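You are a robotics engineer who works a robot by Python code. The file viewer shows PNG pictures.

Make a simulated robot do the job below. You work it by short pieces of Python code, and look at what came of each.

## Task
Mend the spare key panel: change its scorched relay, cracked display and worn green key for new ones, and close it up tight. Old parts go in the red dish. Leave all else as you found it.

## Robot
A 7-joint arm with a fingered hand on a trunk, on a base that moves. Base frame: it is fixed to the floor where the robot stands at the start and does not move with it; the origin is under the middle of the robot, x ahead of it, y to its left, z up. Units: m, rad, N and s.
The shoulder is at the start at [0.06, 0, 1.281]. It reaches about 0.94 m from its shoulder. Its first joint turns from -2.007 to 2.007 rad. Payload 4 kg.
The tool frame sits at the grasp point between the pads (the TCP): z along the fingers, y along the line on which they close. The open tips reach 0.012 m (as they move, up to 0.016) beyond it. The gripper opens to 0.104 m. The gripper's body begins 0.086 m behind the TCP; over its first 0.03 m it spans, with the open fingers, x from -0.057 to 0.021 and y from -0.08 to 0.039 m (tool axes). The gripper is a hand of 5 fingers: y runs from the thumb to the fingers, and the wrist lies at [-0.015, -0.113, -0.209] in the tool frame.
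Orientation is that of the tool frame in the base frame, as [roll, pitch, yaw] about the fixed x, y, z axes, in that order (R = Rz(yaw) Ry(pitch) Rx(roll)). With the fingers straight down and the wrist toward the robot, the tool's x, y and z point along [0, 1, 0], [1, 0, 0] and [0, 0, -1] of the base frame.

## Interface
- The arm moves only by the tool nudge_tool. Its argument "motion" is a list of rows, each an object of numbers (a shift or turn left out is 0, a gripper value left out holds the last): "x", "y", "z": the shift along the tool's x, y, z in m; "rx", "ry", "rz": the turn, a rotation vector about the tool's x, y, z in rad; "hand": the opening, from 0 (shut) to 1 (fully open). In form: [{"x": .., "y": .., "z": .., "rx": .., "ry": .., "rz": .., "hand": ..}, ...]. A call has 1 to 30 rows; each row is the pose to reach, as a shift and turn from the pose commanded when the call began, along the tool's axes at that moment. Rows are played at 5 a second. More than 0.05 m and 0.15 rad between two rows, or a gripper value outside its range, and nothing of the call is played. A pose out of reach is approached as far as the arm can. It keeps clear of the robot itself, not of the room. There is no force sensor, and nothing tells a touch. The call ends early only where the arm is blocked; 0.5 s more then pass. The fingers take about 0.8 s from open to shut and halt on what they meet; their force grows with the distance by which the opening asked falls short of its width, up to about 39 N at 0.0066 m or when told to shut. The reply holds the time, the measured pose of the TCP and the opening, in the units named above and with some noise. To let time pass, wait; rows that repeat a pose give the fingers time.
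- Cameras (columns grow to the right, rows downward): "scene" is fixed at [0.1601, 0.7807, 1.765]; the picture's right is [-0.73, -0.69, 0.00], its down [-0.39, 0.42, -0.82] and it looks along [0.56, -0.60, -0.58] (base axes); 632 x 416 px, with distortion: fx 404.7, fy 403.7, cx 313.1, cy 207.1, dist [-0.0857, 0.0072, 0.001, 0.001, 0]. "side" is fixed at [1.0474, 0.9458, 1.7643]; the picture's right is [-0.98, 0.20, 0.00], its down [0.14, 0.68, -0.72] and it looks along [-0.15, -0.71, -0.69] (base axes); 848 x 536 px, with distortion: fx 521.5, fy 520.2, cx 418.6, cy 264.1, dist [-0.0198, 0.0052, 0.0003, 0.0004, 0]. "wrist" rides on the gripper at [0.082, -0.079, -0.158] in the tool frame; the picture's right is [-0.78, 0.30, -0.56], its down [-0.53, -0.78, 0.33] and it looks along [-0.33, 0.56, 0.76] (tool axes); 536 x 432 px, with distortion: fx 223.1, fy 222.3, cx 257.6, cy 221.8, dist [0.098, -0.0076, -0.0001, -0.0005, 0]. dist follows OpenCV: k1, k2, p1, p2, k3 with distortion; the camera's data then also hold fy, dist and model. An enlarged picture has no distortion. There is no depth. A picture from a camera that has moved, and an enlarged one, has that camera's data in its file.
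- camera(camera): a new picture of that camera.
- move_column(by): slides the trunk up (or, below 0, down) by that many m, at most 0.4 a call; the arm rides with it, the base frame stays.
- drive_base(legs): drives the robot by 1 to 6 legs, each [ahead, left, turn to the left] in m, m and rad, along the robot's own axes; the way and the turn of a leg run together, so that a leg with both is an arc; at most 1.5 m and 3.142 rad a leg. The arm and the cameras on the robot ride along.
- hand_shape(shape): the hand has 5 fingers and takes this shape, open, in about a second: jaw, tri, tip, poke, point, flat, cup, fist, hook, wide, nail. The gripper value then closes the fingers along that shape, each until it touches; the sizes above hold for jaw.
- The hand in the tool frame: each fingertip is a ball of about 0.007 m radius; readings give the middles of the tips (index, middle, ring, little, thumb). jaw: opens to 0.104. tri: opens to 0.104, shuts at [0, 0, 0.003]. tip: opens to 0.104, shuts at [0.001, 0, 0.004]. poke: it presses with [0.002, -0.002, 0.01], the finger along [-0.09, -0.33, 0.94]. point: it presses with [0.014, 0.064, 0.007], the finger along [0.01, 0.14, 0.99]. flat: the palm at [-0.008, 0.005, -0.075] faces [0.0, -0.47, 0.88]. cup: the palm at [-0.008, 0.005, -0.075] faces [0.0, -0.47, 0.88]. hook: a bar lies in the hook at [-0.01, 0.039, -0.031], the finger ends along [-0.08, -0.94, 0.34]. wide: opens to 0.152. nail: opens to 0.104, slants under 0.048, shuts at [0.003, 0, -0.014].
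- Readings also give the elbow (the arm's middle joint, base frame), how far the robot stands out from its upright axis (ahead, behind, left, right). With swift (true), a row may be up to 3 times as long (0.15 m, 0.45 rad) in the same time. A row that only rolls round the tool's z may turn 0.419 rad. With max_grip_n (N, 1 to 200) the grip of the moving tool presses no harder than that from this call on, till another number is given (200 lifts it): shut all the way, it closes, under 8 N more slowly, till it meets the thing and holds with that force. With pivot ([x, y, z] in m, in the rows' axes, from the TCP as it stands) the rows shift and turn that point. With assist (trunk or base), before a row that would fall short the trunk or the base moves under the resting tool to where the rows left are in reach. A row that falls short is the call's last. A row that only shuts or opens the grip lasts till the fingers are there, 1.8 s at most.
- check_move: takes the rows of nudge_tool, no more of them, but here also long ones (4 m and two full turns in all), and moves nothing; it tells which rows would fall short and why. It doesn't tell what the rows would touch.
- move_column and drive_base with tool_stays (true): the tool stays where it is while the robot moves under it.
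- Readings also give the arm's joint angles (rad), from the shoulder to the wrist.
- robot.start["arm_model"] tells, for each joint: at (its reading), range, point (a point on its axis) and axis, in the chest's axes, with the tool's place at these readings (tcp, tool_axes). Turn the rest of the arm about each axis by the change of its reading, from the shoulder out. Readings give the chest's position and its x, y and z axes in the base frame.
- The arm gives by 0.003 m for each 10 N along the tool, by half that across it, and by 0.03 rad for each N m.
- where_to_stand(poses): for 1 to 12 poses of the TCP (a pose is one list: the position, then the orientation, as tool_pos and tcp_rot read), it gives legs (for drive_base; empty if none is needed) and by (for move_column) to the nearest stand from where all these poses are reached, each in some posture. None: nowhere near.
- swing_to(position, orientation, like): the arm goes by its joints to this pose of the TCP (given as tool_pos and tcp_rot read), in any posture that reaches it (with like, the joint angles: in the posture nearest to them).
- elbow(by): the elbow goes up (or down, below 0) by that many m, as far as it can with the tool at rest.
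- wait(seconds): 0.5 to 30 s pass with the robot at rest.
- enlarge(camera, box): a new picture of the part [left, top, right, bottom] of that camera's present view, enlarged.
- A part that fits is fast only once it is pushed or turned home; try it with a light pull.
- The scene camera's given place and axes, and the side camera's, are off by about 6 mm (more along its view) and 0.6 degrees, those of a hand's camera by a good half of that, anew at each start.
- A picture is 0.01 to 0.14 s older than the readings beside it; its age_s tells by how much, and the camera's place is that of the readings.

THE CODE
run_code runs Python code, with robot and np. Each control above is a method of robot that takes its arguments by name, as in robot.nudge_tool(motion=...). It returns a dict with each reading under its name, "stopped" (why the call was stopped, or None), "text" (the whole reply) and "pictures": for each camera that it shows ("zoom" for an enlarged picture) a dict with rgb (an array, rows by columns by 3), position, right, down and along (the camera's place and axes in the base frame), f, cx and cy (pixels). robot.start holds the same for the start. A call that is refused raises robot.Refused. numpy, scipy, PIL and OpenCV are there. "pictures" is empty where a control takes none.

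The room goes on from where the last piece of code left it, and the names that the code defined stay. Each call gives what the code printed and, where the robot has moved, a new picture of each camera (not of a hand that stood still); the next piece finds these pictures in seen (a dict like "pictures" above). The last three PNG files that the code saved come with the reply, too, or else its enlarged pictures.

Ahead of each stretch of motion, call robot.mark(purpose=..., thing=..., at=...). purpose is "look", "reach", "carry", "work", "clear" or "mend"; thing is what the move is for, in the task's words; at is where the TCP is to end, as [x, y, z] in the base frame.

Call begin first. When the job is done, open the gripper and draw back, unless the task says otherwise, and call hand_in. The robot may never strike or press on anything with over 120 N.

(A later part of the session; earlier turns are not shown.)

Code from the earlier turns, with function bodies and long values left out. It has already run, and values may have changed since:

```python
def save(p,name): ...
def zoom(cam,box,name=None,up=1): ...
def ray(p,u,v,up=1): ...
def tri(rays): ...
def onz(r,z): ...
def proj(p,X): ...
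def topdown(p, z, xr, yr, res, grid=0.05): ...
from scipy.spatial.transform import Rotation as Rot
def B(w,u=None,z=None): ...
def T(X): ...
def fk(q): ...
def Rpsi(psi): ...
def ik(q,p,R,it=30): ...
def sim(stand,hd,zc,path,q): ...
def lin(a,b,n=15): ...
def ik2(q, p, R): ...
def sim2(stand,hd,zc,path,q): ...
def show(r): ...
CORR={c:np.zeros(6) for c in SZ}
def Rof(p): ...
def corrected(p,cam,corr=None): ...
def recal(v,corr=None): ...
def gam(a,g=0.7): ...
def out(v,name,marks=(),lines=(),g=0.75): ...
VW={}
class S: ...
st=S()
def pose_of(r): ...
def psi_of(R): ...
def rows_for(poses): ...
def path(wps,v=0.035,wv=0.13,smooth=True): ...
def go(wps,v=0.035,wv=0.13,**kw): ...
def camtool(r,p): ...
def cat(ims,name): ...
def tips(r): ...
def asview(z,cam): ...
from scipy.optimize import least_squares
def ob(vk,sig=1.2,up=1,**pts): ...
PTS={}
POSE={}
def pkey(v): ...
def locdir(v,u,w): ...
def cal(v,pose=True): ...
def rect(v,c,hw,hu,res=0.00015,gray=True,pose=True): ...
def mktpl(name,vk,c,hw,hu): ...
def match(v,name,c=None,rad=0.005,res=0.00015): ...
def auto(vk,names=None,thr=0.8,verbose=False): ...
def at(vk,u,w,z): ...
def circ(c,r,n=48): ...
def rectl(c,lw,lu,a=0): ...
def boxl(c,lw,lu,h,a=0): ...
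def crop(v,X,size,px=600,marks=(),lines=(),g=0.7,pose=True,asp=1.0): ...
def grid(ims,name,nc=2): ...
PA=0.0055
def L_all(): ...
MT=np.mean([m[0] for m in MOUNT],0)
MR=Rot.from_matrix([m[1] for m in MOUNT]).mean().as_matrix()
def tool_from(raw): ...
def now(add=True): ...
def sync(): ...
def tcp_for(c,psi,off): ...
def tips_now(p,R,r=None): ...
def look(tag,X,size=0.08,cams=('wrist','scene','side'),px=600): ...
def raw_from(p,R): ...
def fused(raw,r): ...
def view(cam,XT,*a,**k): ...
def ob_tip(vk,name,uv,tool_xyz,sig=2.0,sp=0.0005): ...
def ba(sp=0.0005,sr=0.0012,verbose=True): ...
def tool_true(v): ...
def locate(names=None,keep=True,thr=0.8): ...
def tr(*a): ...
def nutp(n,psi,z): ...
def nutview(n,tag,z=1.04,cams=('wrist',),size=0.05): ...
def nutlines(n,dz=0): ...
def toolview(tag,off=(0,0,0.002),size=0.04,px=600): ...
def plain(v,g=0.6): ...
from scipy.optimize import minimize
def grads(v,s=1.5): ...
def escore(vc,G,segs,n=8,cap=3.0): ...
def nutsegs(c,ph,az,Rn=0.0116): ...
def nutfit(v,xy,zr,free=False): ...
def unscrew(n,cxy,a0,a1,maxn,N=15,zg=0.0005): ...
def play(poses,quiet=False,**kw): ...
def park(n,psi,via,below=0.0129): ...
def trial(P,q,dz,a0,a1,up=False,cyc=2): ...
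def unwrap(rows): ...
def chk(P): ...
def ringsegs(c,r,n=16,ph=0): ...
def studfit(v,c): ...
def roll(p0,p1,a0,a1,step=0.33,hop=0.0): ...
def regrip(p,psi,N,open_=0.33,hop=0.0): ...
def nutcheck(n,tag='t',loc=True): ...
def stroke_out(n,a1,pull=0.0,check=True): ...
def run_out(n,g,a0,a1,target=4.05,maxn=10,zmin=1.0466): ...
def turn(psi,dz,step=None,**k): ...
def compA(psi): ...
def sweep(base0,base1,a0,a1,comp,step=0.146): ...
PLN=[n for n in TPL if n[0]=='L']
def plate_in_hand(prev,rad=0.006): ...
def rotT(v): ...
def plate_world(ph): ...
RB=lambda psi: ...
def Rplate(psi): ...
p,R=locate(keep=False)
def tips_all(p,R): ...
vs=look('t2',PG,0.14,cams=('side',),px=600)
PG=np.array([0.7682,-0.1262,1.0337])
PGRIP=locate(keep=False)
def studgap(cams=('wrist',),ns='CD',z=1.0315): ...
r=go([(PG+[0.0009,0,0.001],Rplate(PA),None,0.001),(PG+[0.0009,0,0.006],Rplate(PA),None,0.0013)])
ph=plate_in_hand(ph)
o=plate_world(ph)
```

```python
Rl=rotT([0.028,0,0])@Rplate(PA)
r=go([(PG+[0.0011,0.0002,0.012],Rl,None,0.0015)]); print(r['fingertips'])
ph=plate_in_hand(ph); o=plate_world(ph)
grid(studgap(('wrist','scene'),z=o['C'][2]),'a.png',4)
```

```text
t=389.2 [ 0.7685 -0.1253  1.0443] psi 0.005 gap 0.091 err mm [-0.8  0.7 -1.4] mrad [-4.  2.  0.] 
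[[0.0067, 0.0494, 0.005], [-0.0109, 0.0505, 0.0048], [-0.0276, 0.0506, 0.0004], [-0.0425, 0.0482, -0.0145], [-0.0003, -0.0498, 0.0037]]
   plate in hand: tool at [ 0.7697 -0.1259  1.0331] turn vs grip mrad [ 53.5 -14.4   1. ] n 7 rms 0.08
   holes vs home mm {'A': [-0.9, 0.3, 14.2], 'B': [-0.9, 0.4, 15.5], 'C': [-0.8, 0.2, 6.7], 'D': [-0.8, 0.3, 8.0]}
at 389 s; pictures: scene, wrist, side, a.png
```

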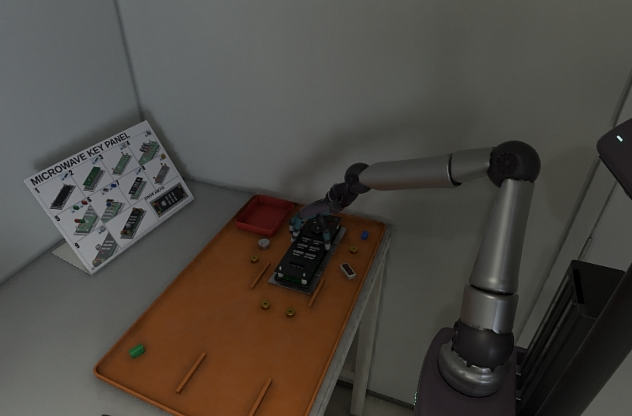

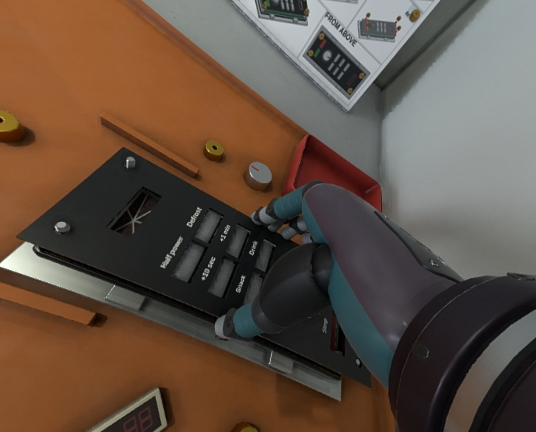

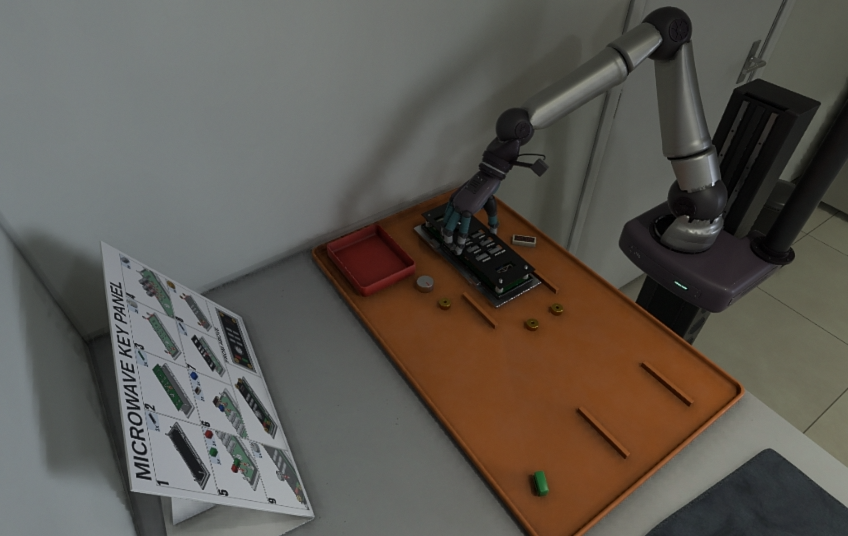

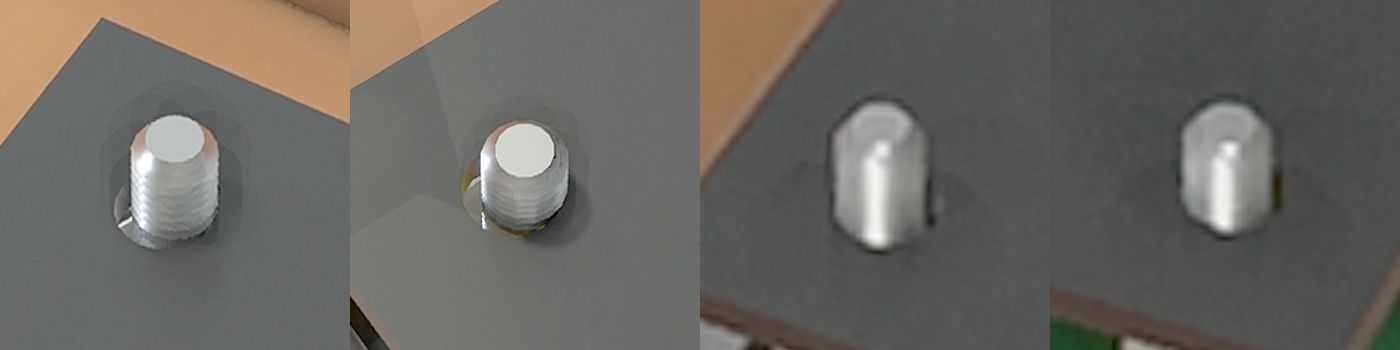

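```python
Rl=rotT([0.07,0,0])@Rplate(PA)
r=go([(PG+[0.0019,-0.0002,0.015],rotT([0.05,0,0])@Rplate(PA),None,0.0015),(PG+[0.0019,-0.0002,0.027],Rl,None,0.004),(PG+[0.0019,-0.0002,0.04],Rl,None,0.007)]); print(r['fingertips'])
ph=plate_in_hand(ph,rad=0.008); o=plate_world(ph)
vs=[view('side',(0.77,-0.125,1.05),0.22,600,1.3),view('side',(0.818,-0.136,1.075),0.06,600)]
cat([plain(v) for v in vs],'a.png')
```

```text
t=391.2 [ 0.7693 -0.1263  1.0738] psi 0.006 gap 0.0918 err mm [-0.8  0.1  0.1] mrad [-4.  1.  1.] 
[[0.0067, 0.0494, 0.005], [-0.0123, 0.0496, 0.0043], [-0.0276, 0.0506, 0.0004], [-0.0425, 0.0482, -0.0145], [-0.0003, -0.0498, 0.0037]]
   plate in hand: tool at [ 0.7696 -0.1258  1.0333] turn vs grip mrad [ 54.8 -17.1   3.7] n 7 rms 0.06
   holes vs home mm {'A': [-0.9, -0.6, 38.0], 'B': [-0.8, -0.4, 39.5], 'C': [-0.3, -0.6, 40.7], 'D': [-0.2, -0.4, 42.2]}
at 391 s; pictures: scene, wrist, side, a.png
```

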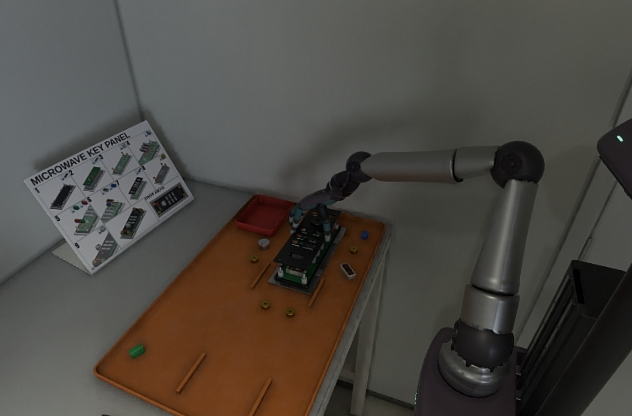

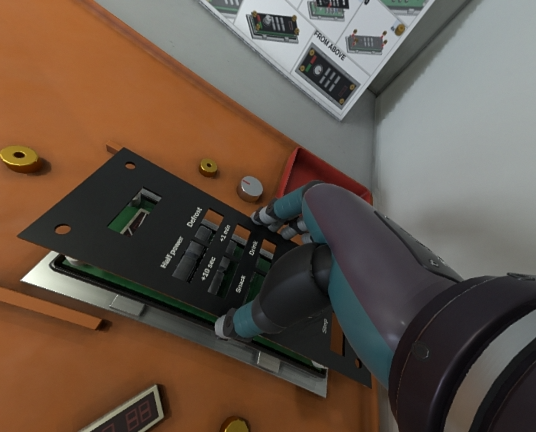

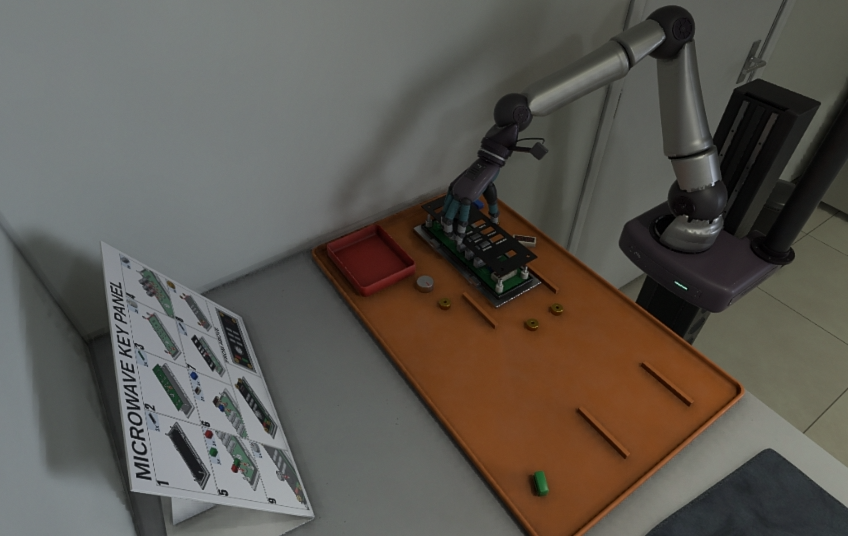

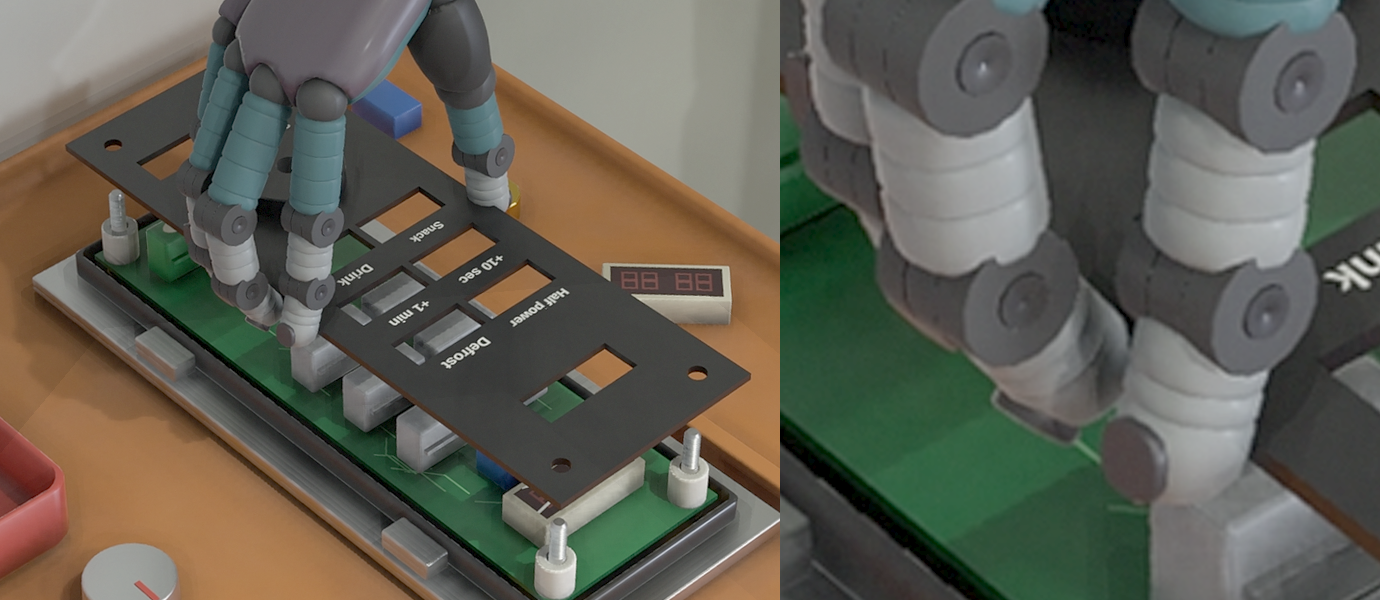

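```python
PC=np.array([0.7686,-0.1254,1.0315])
def plate_tool(ph,centre,ang):
    Rz=rotT([0,0,ang]); return np.array(centre)+T(Rz@B(ph[0]-PC)),Rz@ph[1]
def ease(n): s=np.arange(1,n+1)/n; return s*s*(3-2*s)
PRAIL=np.array([0.7755,0.3145,1.0072])
robot.mark(purpose='carry',thing='face plate',at=B(plate_tool(ph,PRAIL,np.pi/2)[0]).tolist())
P=[]
for s in ease(20):
    c=PC+(PRAIL-PC)*s; c[2]=1.072+0.008*np.sin(np.pi*min(1,s*1.3))-(1.072-1.03)*np.clip((s-0.72)/0.28,0,1)**1.3
    P.append((*plate_tool(ph,c,np.pi/2*s),None))
print(chk(P+[(*plate_tool(ph,PRAIL,np.pi/2),None)]))
r=play(P); print(r['joint angles'])
ph=plate_in_hand(ph,rad=0.008)
p,R=tool_from(fused(robot.camera(camera='wrist')['pictures']['wrist'],st.last))
cor=lambda ph,p,R:[p+T(R@ph[1].T@B(x-ph[0])) for x in rectl(PC,0.092,0.268,PA)]
print(np.array(cor(ph,p,R)))
vs=[view('side',PRAIL,0.3,600,1.2),view('scene',PRAIL,0.3,600,1.2)]
cat([out(v,None,lines=[cor(ph,p,R)]) for v in vs],'a.png')
```

```text
every row is in reach
t=396.6 [0.7763 0.3174 1.0312] psi 1.580 gap 0.0918 err mm [ 0.4  1.9 -0.6] mrad [-1.  0.  2.] 
[0.44, 0.995, 1.285, 1.361, -0.318, 1.11, -0.92]
   plate in hand: tool at [ 0.7691 -0.1256  1.0337] turn vs grip mrad [ 97.3 -23.3   3.4] n 6 rms 0.09
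[[0.641  0.3616 1.0231]
 [0.9088 0.3637 1.0345]
 [0.9095 0.2717 1.0353]
 [0.6417 0.2696 1.0238]
 [0.641  0.3616 1.0231]]
at 397 s; pictures: scene, wrist, side, a.png
```

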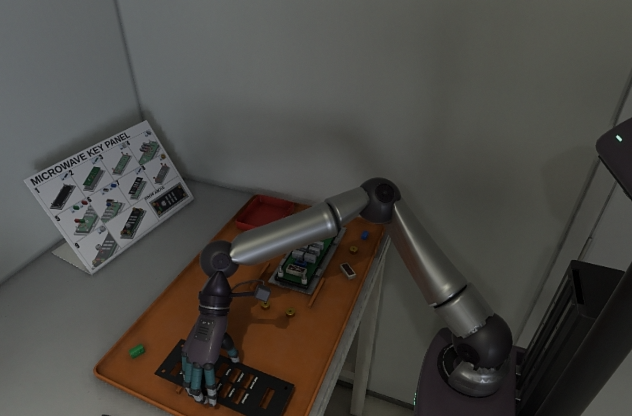

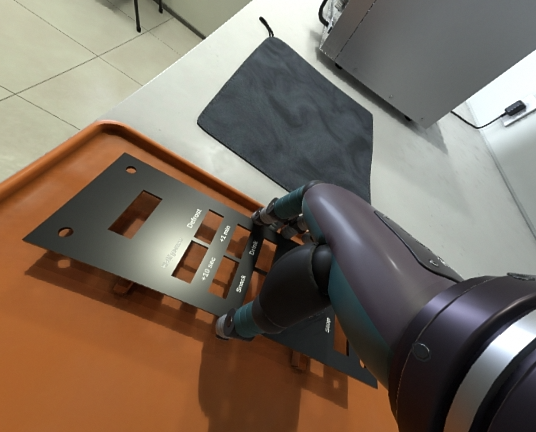

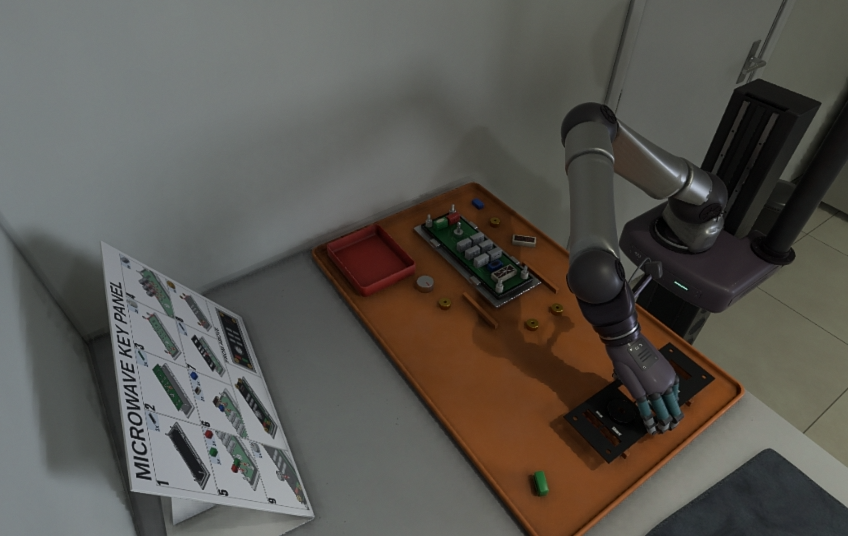

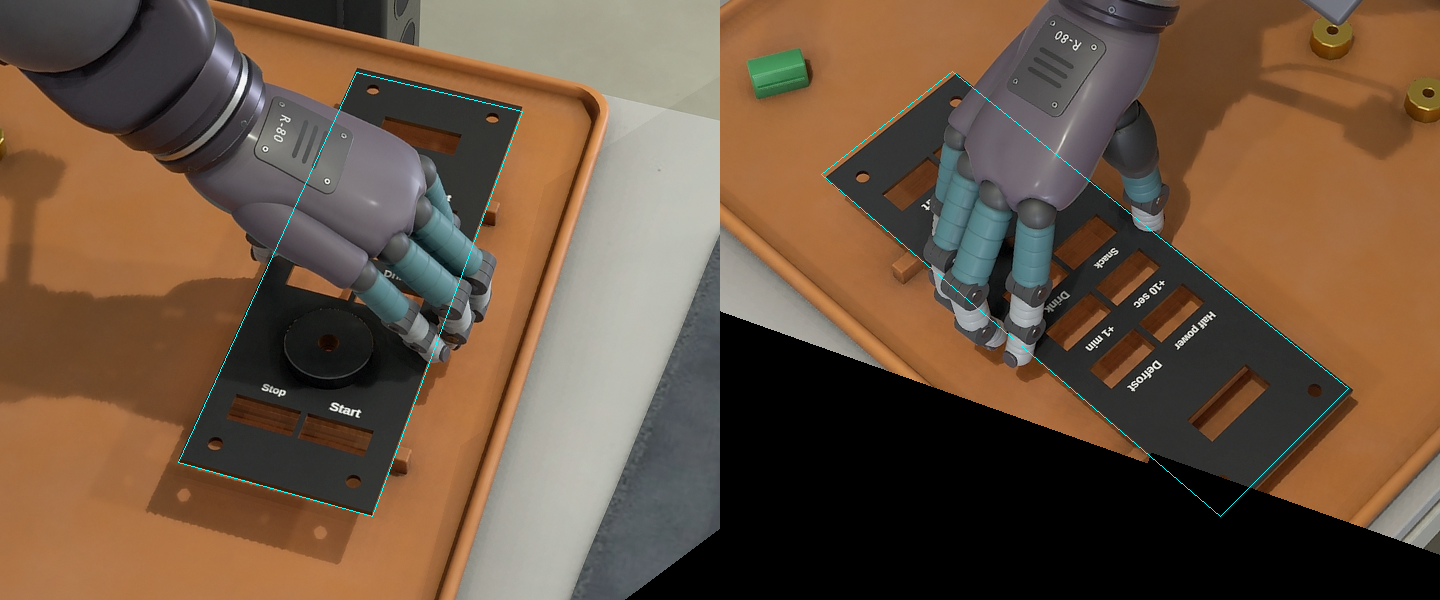

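```python
PR_=PRAIL+[-0.0003,-0.0015,0]
a=plate_tool(ph,PR_+[0,0,0.006],np.pi/2); b=plate_tool(ph,PR_+[0,0,0.0003],np.pi/2)
r=go([(a[0],a[1],None,0.007),(b[0],b[1],None,0.002)])
ph=plate_in_hand(ph,rad=0.008)
p,R=tool_from(fused(robot.camera(camera='wrist')['pictures']['wrist'],st.last)); print(np.array(cor(ph,p,R))[:4])
vs=[view('side',PRAIL+[0.08,0.04,0],0.1,500,1.2),view('wrist',PRAIL+[-0.08,-0.04,0],0.1,500,1.2)]
cat([out(v,None,lines=[cor(ph,p,R)]) for v in vs],'a.png')
VW['s7']=view('side',(0.77,-0.125,1.02),0.21,950,1.45); VW['c7']=view('scene',(0.77,-0.125,1.02),0.25,950,1.0)
out(VW['s7'],'b.png'); out(VW['c7'],'c.png')
```

```text
t=398.4 [0.7744 0.3136 1.0121] psi 1.580 gap 0.0917 err mm [-0.9  0.1  2.4] mrad [-0. -2.  3.] 
   plate in hand: tool at [ 0.7691 -0.1259  1.0331] turn vs grip mrad [ 97.5 -21.8  13.9] n 6 rms 0.07
[[0.6396 0.3593 1.0095]
 [0.9076 0.3584 1.0102]
 [0.9073 0.2664 1.0101]
 [0.6393 0.2673 1.0094]]
at 398 s; pictures: scene, wrist, side, a.png, b.png, c.png
```

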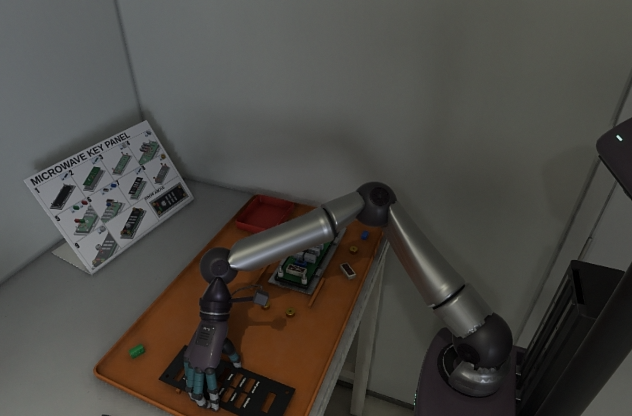

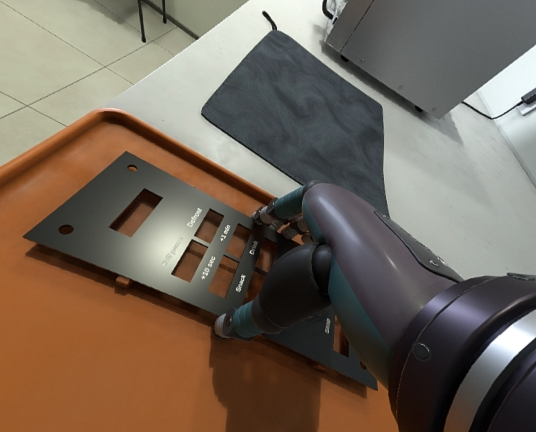

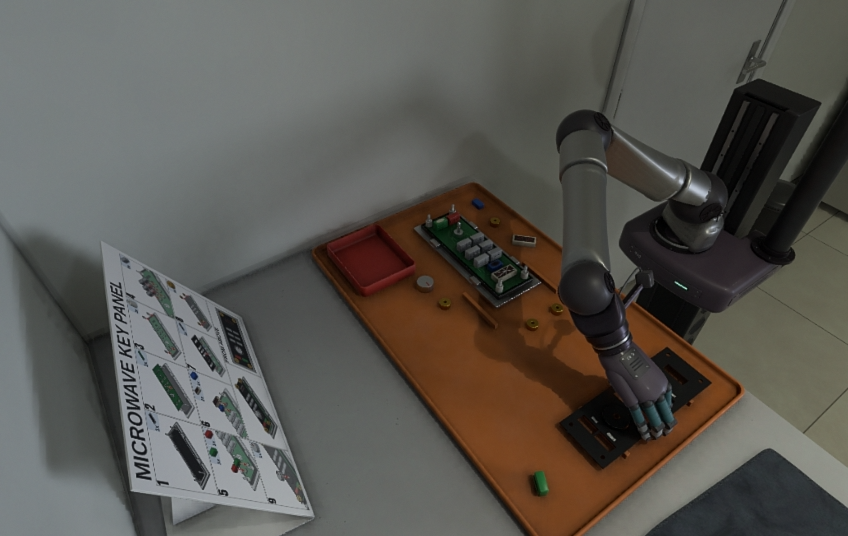

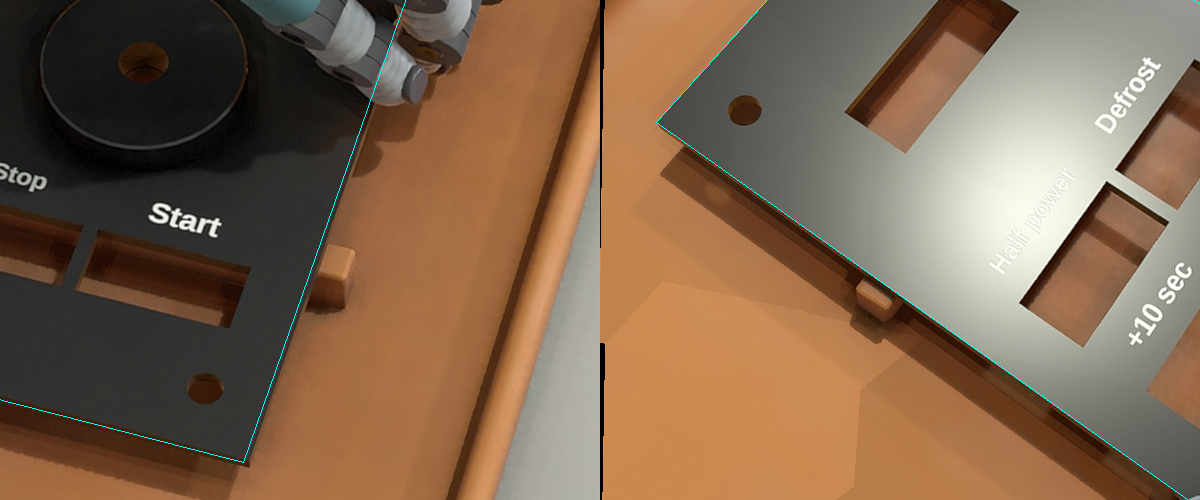

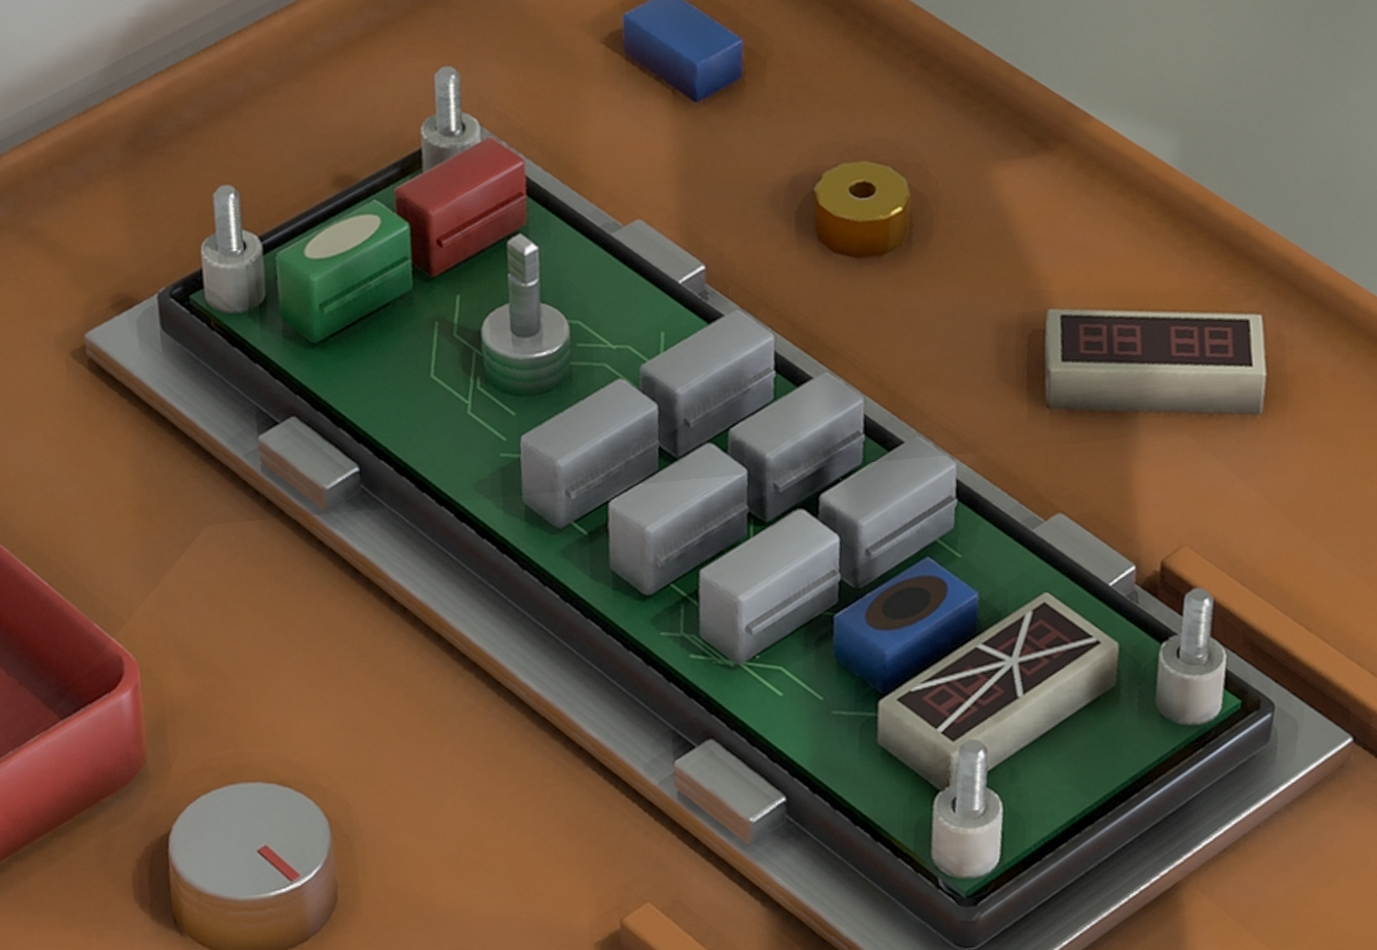

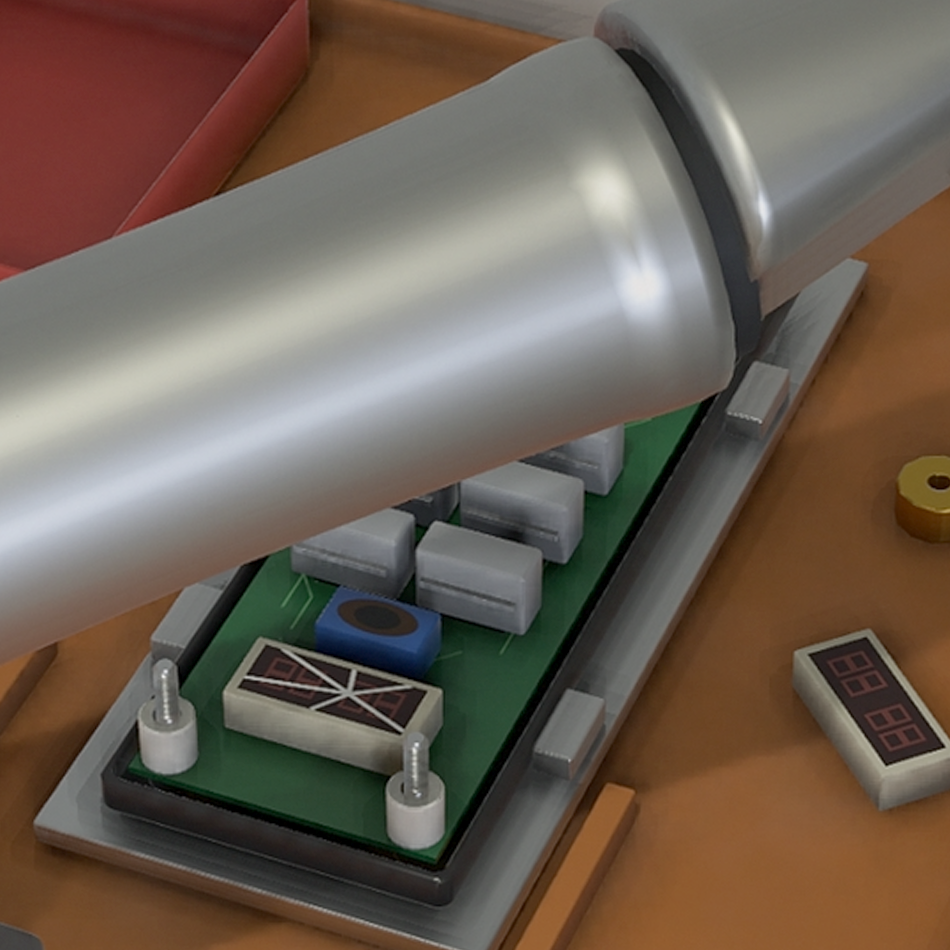

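```python
PLATE_REL=(st.p.copy(),st.R.copy(),ph)
robot.mark(purpose='clear',thing='face plate',at=B(st.p+[0,0,0.05]).tolist())
play([(st.p,st.R,1.0)],quiet=True)
go([(st.p+[0,0,0.02],st.R,None,0.01),(st.p+[0,-0.02,0.06],Rpsi(1.4),None)],quiet=True)
VW['pl_s']=view('side',PRAIL,0.3,900,1.0); VW['pl_c']=view('scene',PRAIL,0.25,800,1.3)
rl=tr(('s7',906,600),('c7',377,613))[0]; print('scorch',rl)
robot.mark(purpose='reach',thing='scorched relay',at=B(0.7685,-0.06,1.0265).tolist())
r=robot.hand_shape(shape='tip'); st.hand=1.0; st.last=r; print(r['fingertips'])
wps=[((0.772,0.12,1.095),0.7,0.75),((0.769,-0.04,1.088),0.1,0.5),((0.7685,-0.06,1.068),PA,0.43,0.012)]
print(chk(path(wps,0.04,0.145)))
r=go(wps,v=0.04,wv=0.145); st.psi=PA; print(r['fingertips'],r['joint angles'])
VW['w8']=view('wrist',(0.768,-0.075,1.025),0.17,1100,1.3); out(VW['w8'],'a.png',[PTS[n] for n in 'ABCD'])
cat([out(VW['pl_s'],None).resize((600,600)),out(VW['pl_c'],None).resize((780,600))],'b.png')
```

```text
scorch [ 0.7684 -0.0576  1.0284]
[[0.0002, 0.055, 0.0041], [-0.0088, -0.0033, -0.0454], [-0.0249, -0.0072, -0.0514], [-0.0362, -0.0094, -0.0566], [-0.0003, -0.06, 0.0025]]
every row is in reach
t=405.7 [ 0.7688 -0.0599  1.0695] psi 0.009 gap 0.0441 err mm [0.3 0.1 1.5] mrad [ 3. -0.  4.] 
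[[0.0008, 0.0286, 0.0041], [-0.0095, -0.004, -0.0475], [-0.0252, -0.0063, -0.0553], [-0.0367, -0.0078, -0.0619], [0.0008, -0.0301, 0.0029]] [1.368, 0.318, 1.129, 1.859, -0.143, 0.527, -0.255]
at 406 s; pictures: scene, wrist, side, a.png, b.png
```

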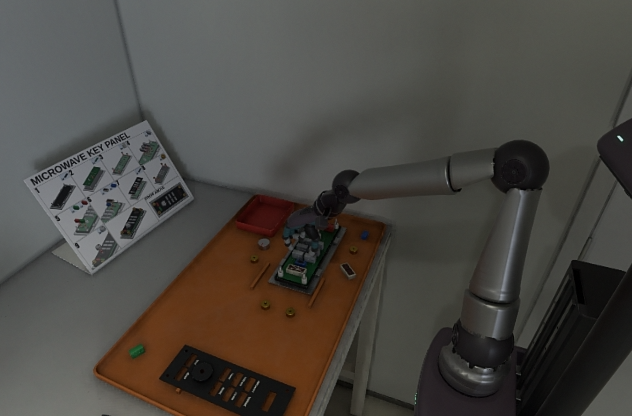

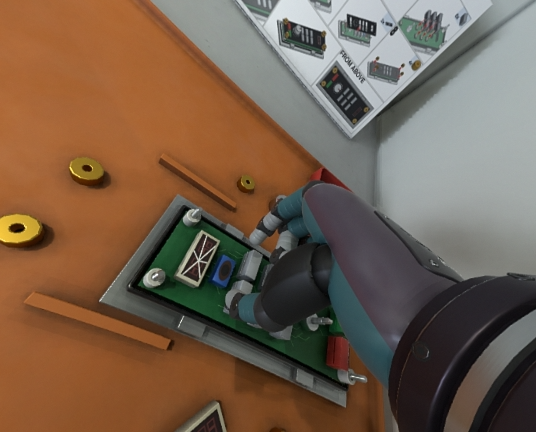

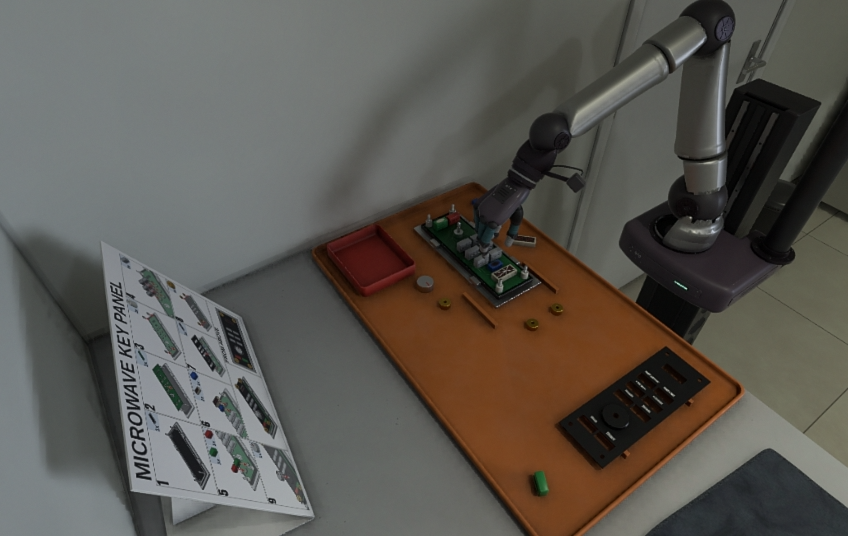

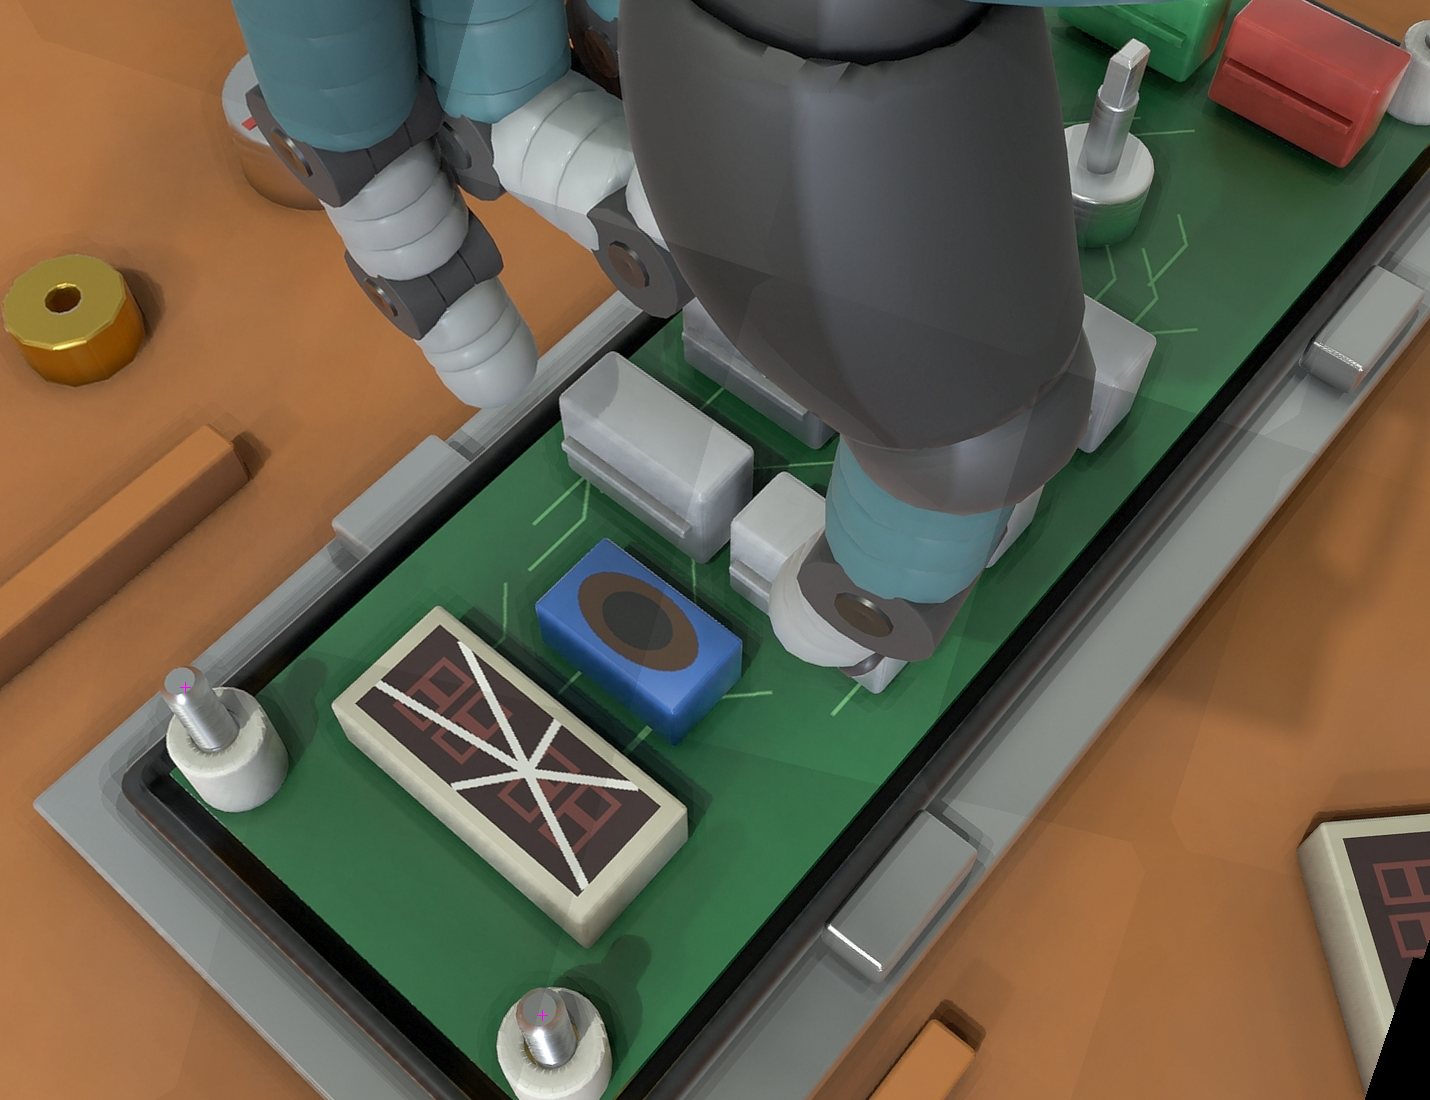

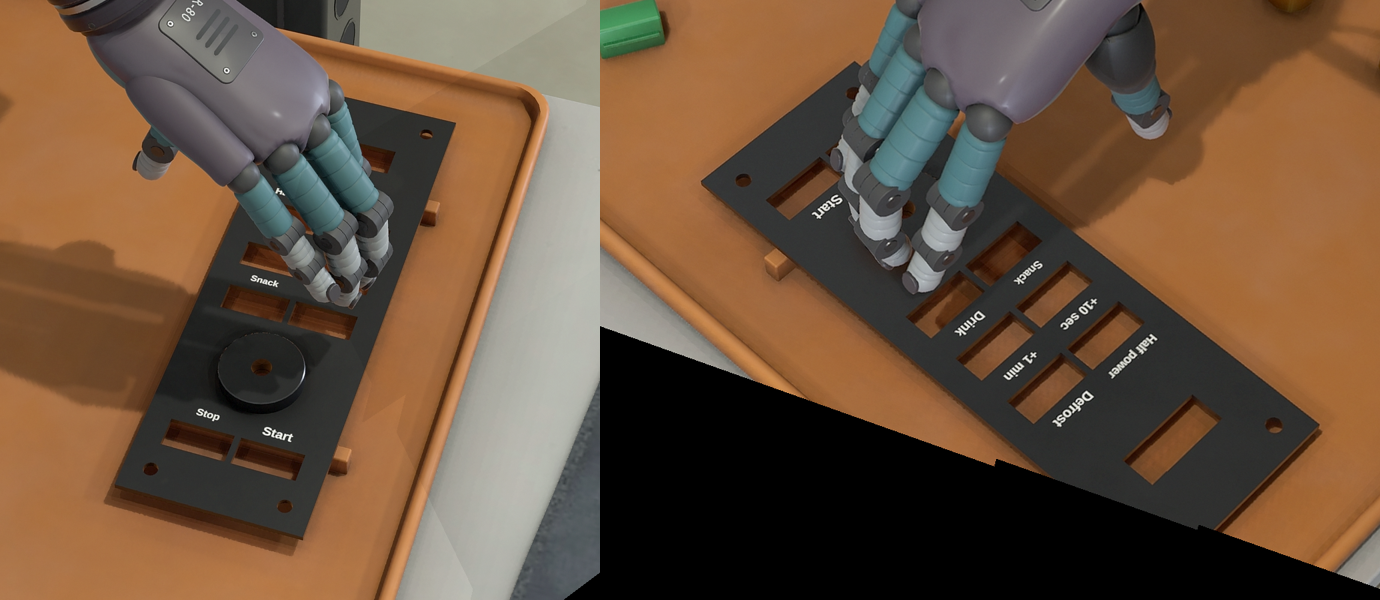

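```python
def circfit(v,X,rr=0.00195,rad=0.002,pose=True):
    vc=cal(v,pose); G=grads(v,1.5); X=np.array(X)
    f=lambda x:-escore(vc,G,ringsegs(X+[x[0]*1e-3,x[1]*1e-3,0],rr),n=3,cap=6)
    g=np.arange(-rad,rad+1e-9,0.00025)*1e3; b=min((f((a,b_)),a,b_) for a in g for b_ in g)
    o=minimize(f,b[1:],method='Nelder-Mead',options=dict(initial_simplex=np.array(b[1:])+np.r_[np.zeros((1,2)),np.eye(2)*0.12],xatol=0.01))
    return X+[o.x[0]*1e-3,o.x[1]*1e-3,0],-o.fun
for n in 'ABCD': PTS['s'+n]=np.array([*PTS[n][:2],1.0452])
for n in 'CD': print(circfit(VW['w8'],PTS['s'+n]),PTS['s'+n])
print(match(VW['w8'],'Tcr'),PTS['Tcr'])
print(tr(('w8',533,524),('c7',283,605),('s7',782,695)),tr(('w8',529,570),('c7',292,627),('s7',822,697)),tr(('w8',833,715),('c7',502,653),('s7',960,555)))
print('pcb corner',tr(('w8',171,770),('c7',128,767),('s7',968,890)))
print('relay',tr(('w8',638,621),('c7',377,613),('s7',906,600)))
print('disp',tr(('w8',530,769),('c7',349,691),('s7',1013,661)))
```

```text
(array([ 0.8019, -0.0043,  1.0452]), np.float64(0.7891064048709209)) [ 0.8011 -0.0042  1.0452]
(array([ 0.7356, -0.0046,  1.0452]), np.float64(0.49912853752724157)) [ 0.735  -0.0044  1.0452]
(array([ 0.7645, -0.0295,  1.0272]), np.float32(0.99464583)) [ 0.7639 -0.0297  1.0272]
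(array([ 0.7982, -0.0639,  1.0152]), array([0.42, 0.6 , 0.29])) (array([ 0.7926, -0.0573,  1.0154]), array([0.43, 0.51, 0.16])) (array([ 0.7397, -0.0695,  1.015 ]), array([0.45, 0.43, 0.18]))
pcb corner (array([0.8089, 0.0031, 1.015 ]), array([0.64, 0.37, 0.32]))
relay (array([ 0.7684, -0.0573,  1.0285]), array([0.36, 0.39, 0.19]))
disp (array([ 0.764 , -0.0298,  1.0276]), array([0.22, 0.39, 0.35]))
at 406 s; pictures: none, as the robot has not moved
```

```python
ZB=1.0153
def solve_pose(ob_,sp=0.0008,sr=0.0013):
    tc=-MR.T@MT
    def res(x,raw_=False):
        e=np.array([(proj(recal(v,CORR['wrist']+x),B(PTS[n]))-uv)/v['f']*np.linalg.norm(B(PTS[n])-v['position'])*1000 for n,v,uv in ob_])
        return e if raw_ else np.r_[e.ravel()/0.13,x[:3]/sr,(x[3:]+np.cross(x[:3],tc))/sp]
    s=least_squares(res,np.zeros(6),x_scale=0.001,loss='soft_l1'); POSE[pkey(ob_[0][1])]=s.x; return res(s.x,True)
v=VW['w8']; POSE.pop(pkey(v),None)
o_=[('sC',v,proj(cal(v),B(circfit(v,PTS['sC'])[0]))),('sD',v,proj(cal(v),B(circfit(v,PTS['sD'])[0]))),('Tcr',v,proj(cal(v),B(match(v,'Tcr')[0]))),('bC',v,np.array([34,804.]))]
print(solve_pose(o_).round(2),tool_true(v)[0])
for n,(u,w,hw,hu) in dict(q1=(560,530,0.008,0.007),q2=(500,615,0.004,0.004),q3=(750,696,0.004,0.003),q4=(843,703,0.003,0.004),q5=(1165,265,0.007,0.011),q6=(1175,331,0.005,0.004),q7=(1170,132,0.006,0.005)).items():
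    mktpl(n,'w8',at('w8',u,w,ZB),hw,hu)
for n,(u,w,hw,hu) in dict(q8=(455,380,0.011,0.013),q9=(770,675,0.006,0.012),q10=(610,350,0.008,0.009)).items():
    mktpl(n,'s7',at('s7',u,w,ZB),hw,hu)
for n in ['q%d'%i for i in range(1,11)]:
    print(n,PTS[n],[(k,)+tuple(((m[0]-PTS[n])[:2]*1000).round(1))+(round(float(m[1]),2),) for k in ('w8','s7','c7') for m in [match(VW[k],n,rad=0.002)] if m[0] is not None and m[1]>0.6])
def box_segs(c,Rm,dims,campos,sub=3,bottom=True):
    """c: centre of the top face; Rm: columns = long, short, up (table frame); visible edges only"""
    L,Wd_,Hh=dims; segs=[]; cp=Rm.T@(campos-c)
    cs=[(1,1),(1,-1),(-1,-1),(-1,1)]; P=lambda s,z:np.array([s[0]*L/2,s[1]*Wd_/2,z])
    vis=[cp[0]>L/2,cp[1]<-Wd_/2,cp[0]<-L/2,cp[1]>Wd_/2]
    for i in range(4):
        a,b=cs[i],cs[(i+1)%4]; segs.append((P(a,0),P(b,0)))
        if vis[i] and bottom: segs.append((P(a,-Hh),P(b,-Hh)))
        if vis[i] or vis[i-1]: segs.append((P(a,0),P(a,-Hh)))
    o=[]
    for a,b in segs:
        n=max(1,int(round(np.linalg.norm(b-a)/0.006))); t=np.linspace(0.06,0.94,n+1)
        o+=[(a+(b-a)*t[i],a+(b-a)*t[i+1]) for i in range(n)]
    return np.array(o)@Rm.T+c
def boxR(x): return Rot.from_rotvec([x[0],x[1],0]).as_matrix()@Rot.from_euler('z',x[2]).as_matrix()
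def boxfit(vs,c,yaw,dims,free='xya',tilt=(0,0),span=2.0):
    """free: x y z, a(yaw), t(tilts), d(dims)"""
    idx=[i for ch,ii in dict(x=[0],y=[1],z=[2],t=[3,4],a=[5],d=[6,7],h=[8]).items() if ch in free for i in ii]
    base=np.r_[c,tilt,yaw,dims].astype(float); sc=np.array([1e-3]*3+[0.04]*3+[1e-3]*3); vcs=[cal(v) for v in vs]
    def full(y): x=base.copy(); x[idx]+=y*sc[idx]; return x
    y=np.zeros(len(idx)); rng=np.random.default_rng(0)
    for blur,stp in ((0.0009,span/2),(0.0004,0.4),(0.00018,0.2)):
        Gs=[]
        for v in vs:
            pxs=np.linalg.norm(B(c)-v['position'])/v['f']; s=max(1.2,blur/pxs); G=grads(v,s); Gs.append((G[0]*s/1.5,G[1]*s/1.5))
        def f(y):
            x=full(y); return -sum((2 if vc['cam']=='wrist' else 1)*escore(vc,G,box_segs(x[:3],boxR(x[3:6]),x[6:],T(vc['position'])),n=5,cap=5) for vc,G in zip(vcs,Gs))
        if blur>0.0005: y=min([y]+[rng.normal(0,span/2,len(y))*np.array([1 if i<3 or i==5 else 0.3 for i in idx]) for _ in range(150)],key=f)
        o=minimize(f,y,method='Nelder-Mead',options=dict(initial_simplex=y+np.r_[np.zeros((1,len(y))),np.eye(len(y))*stp],xatol=0.02,fatol=1e-4,maxfev=1200)); y=o.x
    x=full(y); print('   box top',x[:3],'tilt',x[3:5].round(3),'yaw %.4f'%x[5],'dims',(x[6:]*1000).round(1),'score %.2f'%-o.fun)
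    return x
def boxims(vs,x,size=0.06,px=420): return [crop(v,x[:3]-[0,0,0.004],size,px,lines=list(box_segs(x[:3],boxR(x[3:6]),x[6:],T(v['position'])))) for v in vs]
vs=[VW[k] for k in ('w8','s7','c7')]
xr=boxfit(vs,(0.7684,-0.0575,1.028),PA,(0.028,0.015,0.012),'xyzad')
xd=boxfit(vs,(0.7683,-0.0307,1.0273),PA,(0.050,0.022,0.012),'xyzad')
grid(boxims(vs,xr,0.05)+boxims(vs,xd,0.07),'a.png',3)
```

```text
[[ 0.01 -0.  ]
 [-0.18  0.02]
 [ 0.11 -0.28]
 [ 0.02  0.19]] [ 0.7678 -0.0598  1.0688]
q1 [ 0.7937 -0.0656  1.0153] [('w8', np.float64(-0.0), np.float64(0.0), 1.0), ('s7', np.float64(0.8), np.float64(-0.2), 0.6), ('c7', np.float64(0.0), np.float64(-0.3), 0.79)]
q2 [ 0.7899 -0.048   1.0153] [('w8', np.float64(0.0), np.float64(0.0), 1.0), ('s7', np.float64(1.9), np.float64(-1.2), 0.68)]
q3 [ 0.751  -0.0632  1.0153] [('w8', np.float64(-0.0), np.float64(-0.0), 1.0), ('c7', np.float64(-0.3), np.float64(-0.3), 0.8)]
q4 [ 0.7395 -0.0716  1.0153] [('w8', np.float64(0.0), np.float64(0.0), 1.0), ('s7', np.float64(0.6), np.float64(-0.0), 0.83), ('c7', np.float64(-0.1), np.float64(0.2), 0.86)]
q5 [ 0.7496 -0.1783  1.0153] [('w8', np.float64(0.0), np.float64(0.0), 1.0)]
q6 [ 0.7401 -0.1665  1.0153] [('w8', np.float64(-0.0), np.float64(0.0), 1.0)]
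q7 [ 0.767  -0.2075  1.0153] [('w8', np.float64(0.0), np.float64(-0.0), 1.0), ('s7', np.float64(0.9), np.float64(0.4), 0.81)]
q8 [ 0.7843 -0.1882  1.0153] [('s7', np.float64(0.0), np.float64(0.0), 1.0)]
q9 [ 0.7963 -0.0696  1.0153] [('s7', np.float64(-0.0), np.float64(-0.0), 1.0), ('c7', np.float64(-0.8), np.float64(-0.1), 0.64)]
q10 [ 0.7512 -0.1726  1.0153] [('w8', np.float64(-0.7), np.float64(0.5), 0.63), ('s7', np.float64(-0.0), np.float64(0.0), 1.0)]
   box top [ 0.7683 -0.0572  1.0269] tilt [0. 0.] yaw -0.0082 dims [27.7 16.  12. ] score 2.65
   box top [ 0.7681 -0.029   1.027 ] tilt [0. 0.] yaw 0.0064 dims [49.9 21.9 12. ] score 2.99
at 406 s; pictures: a.png
```

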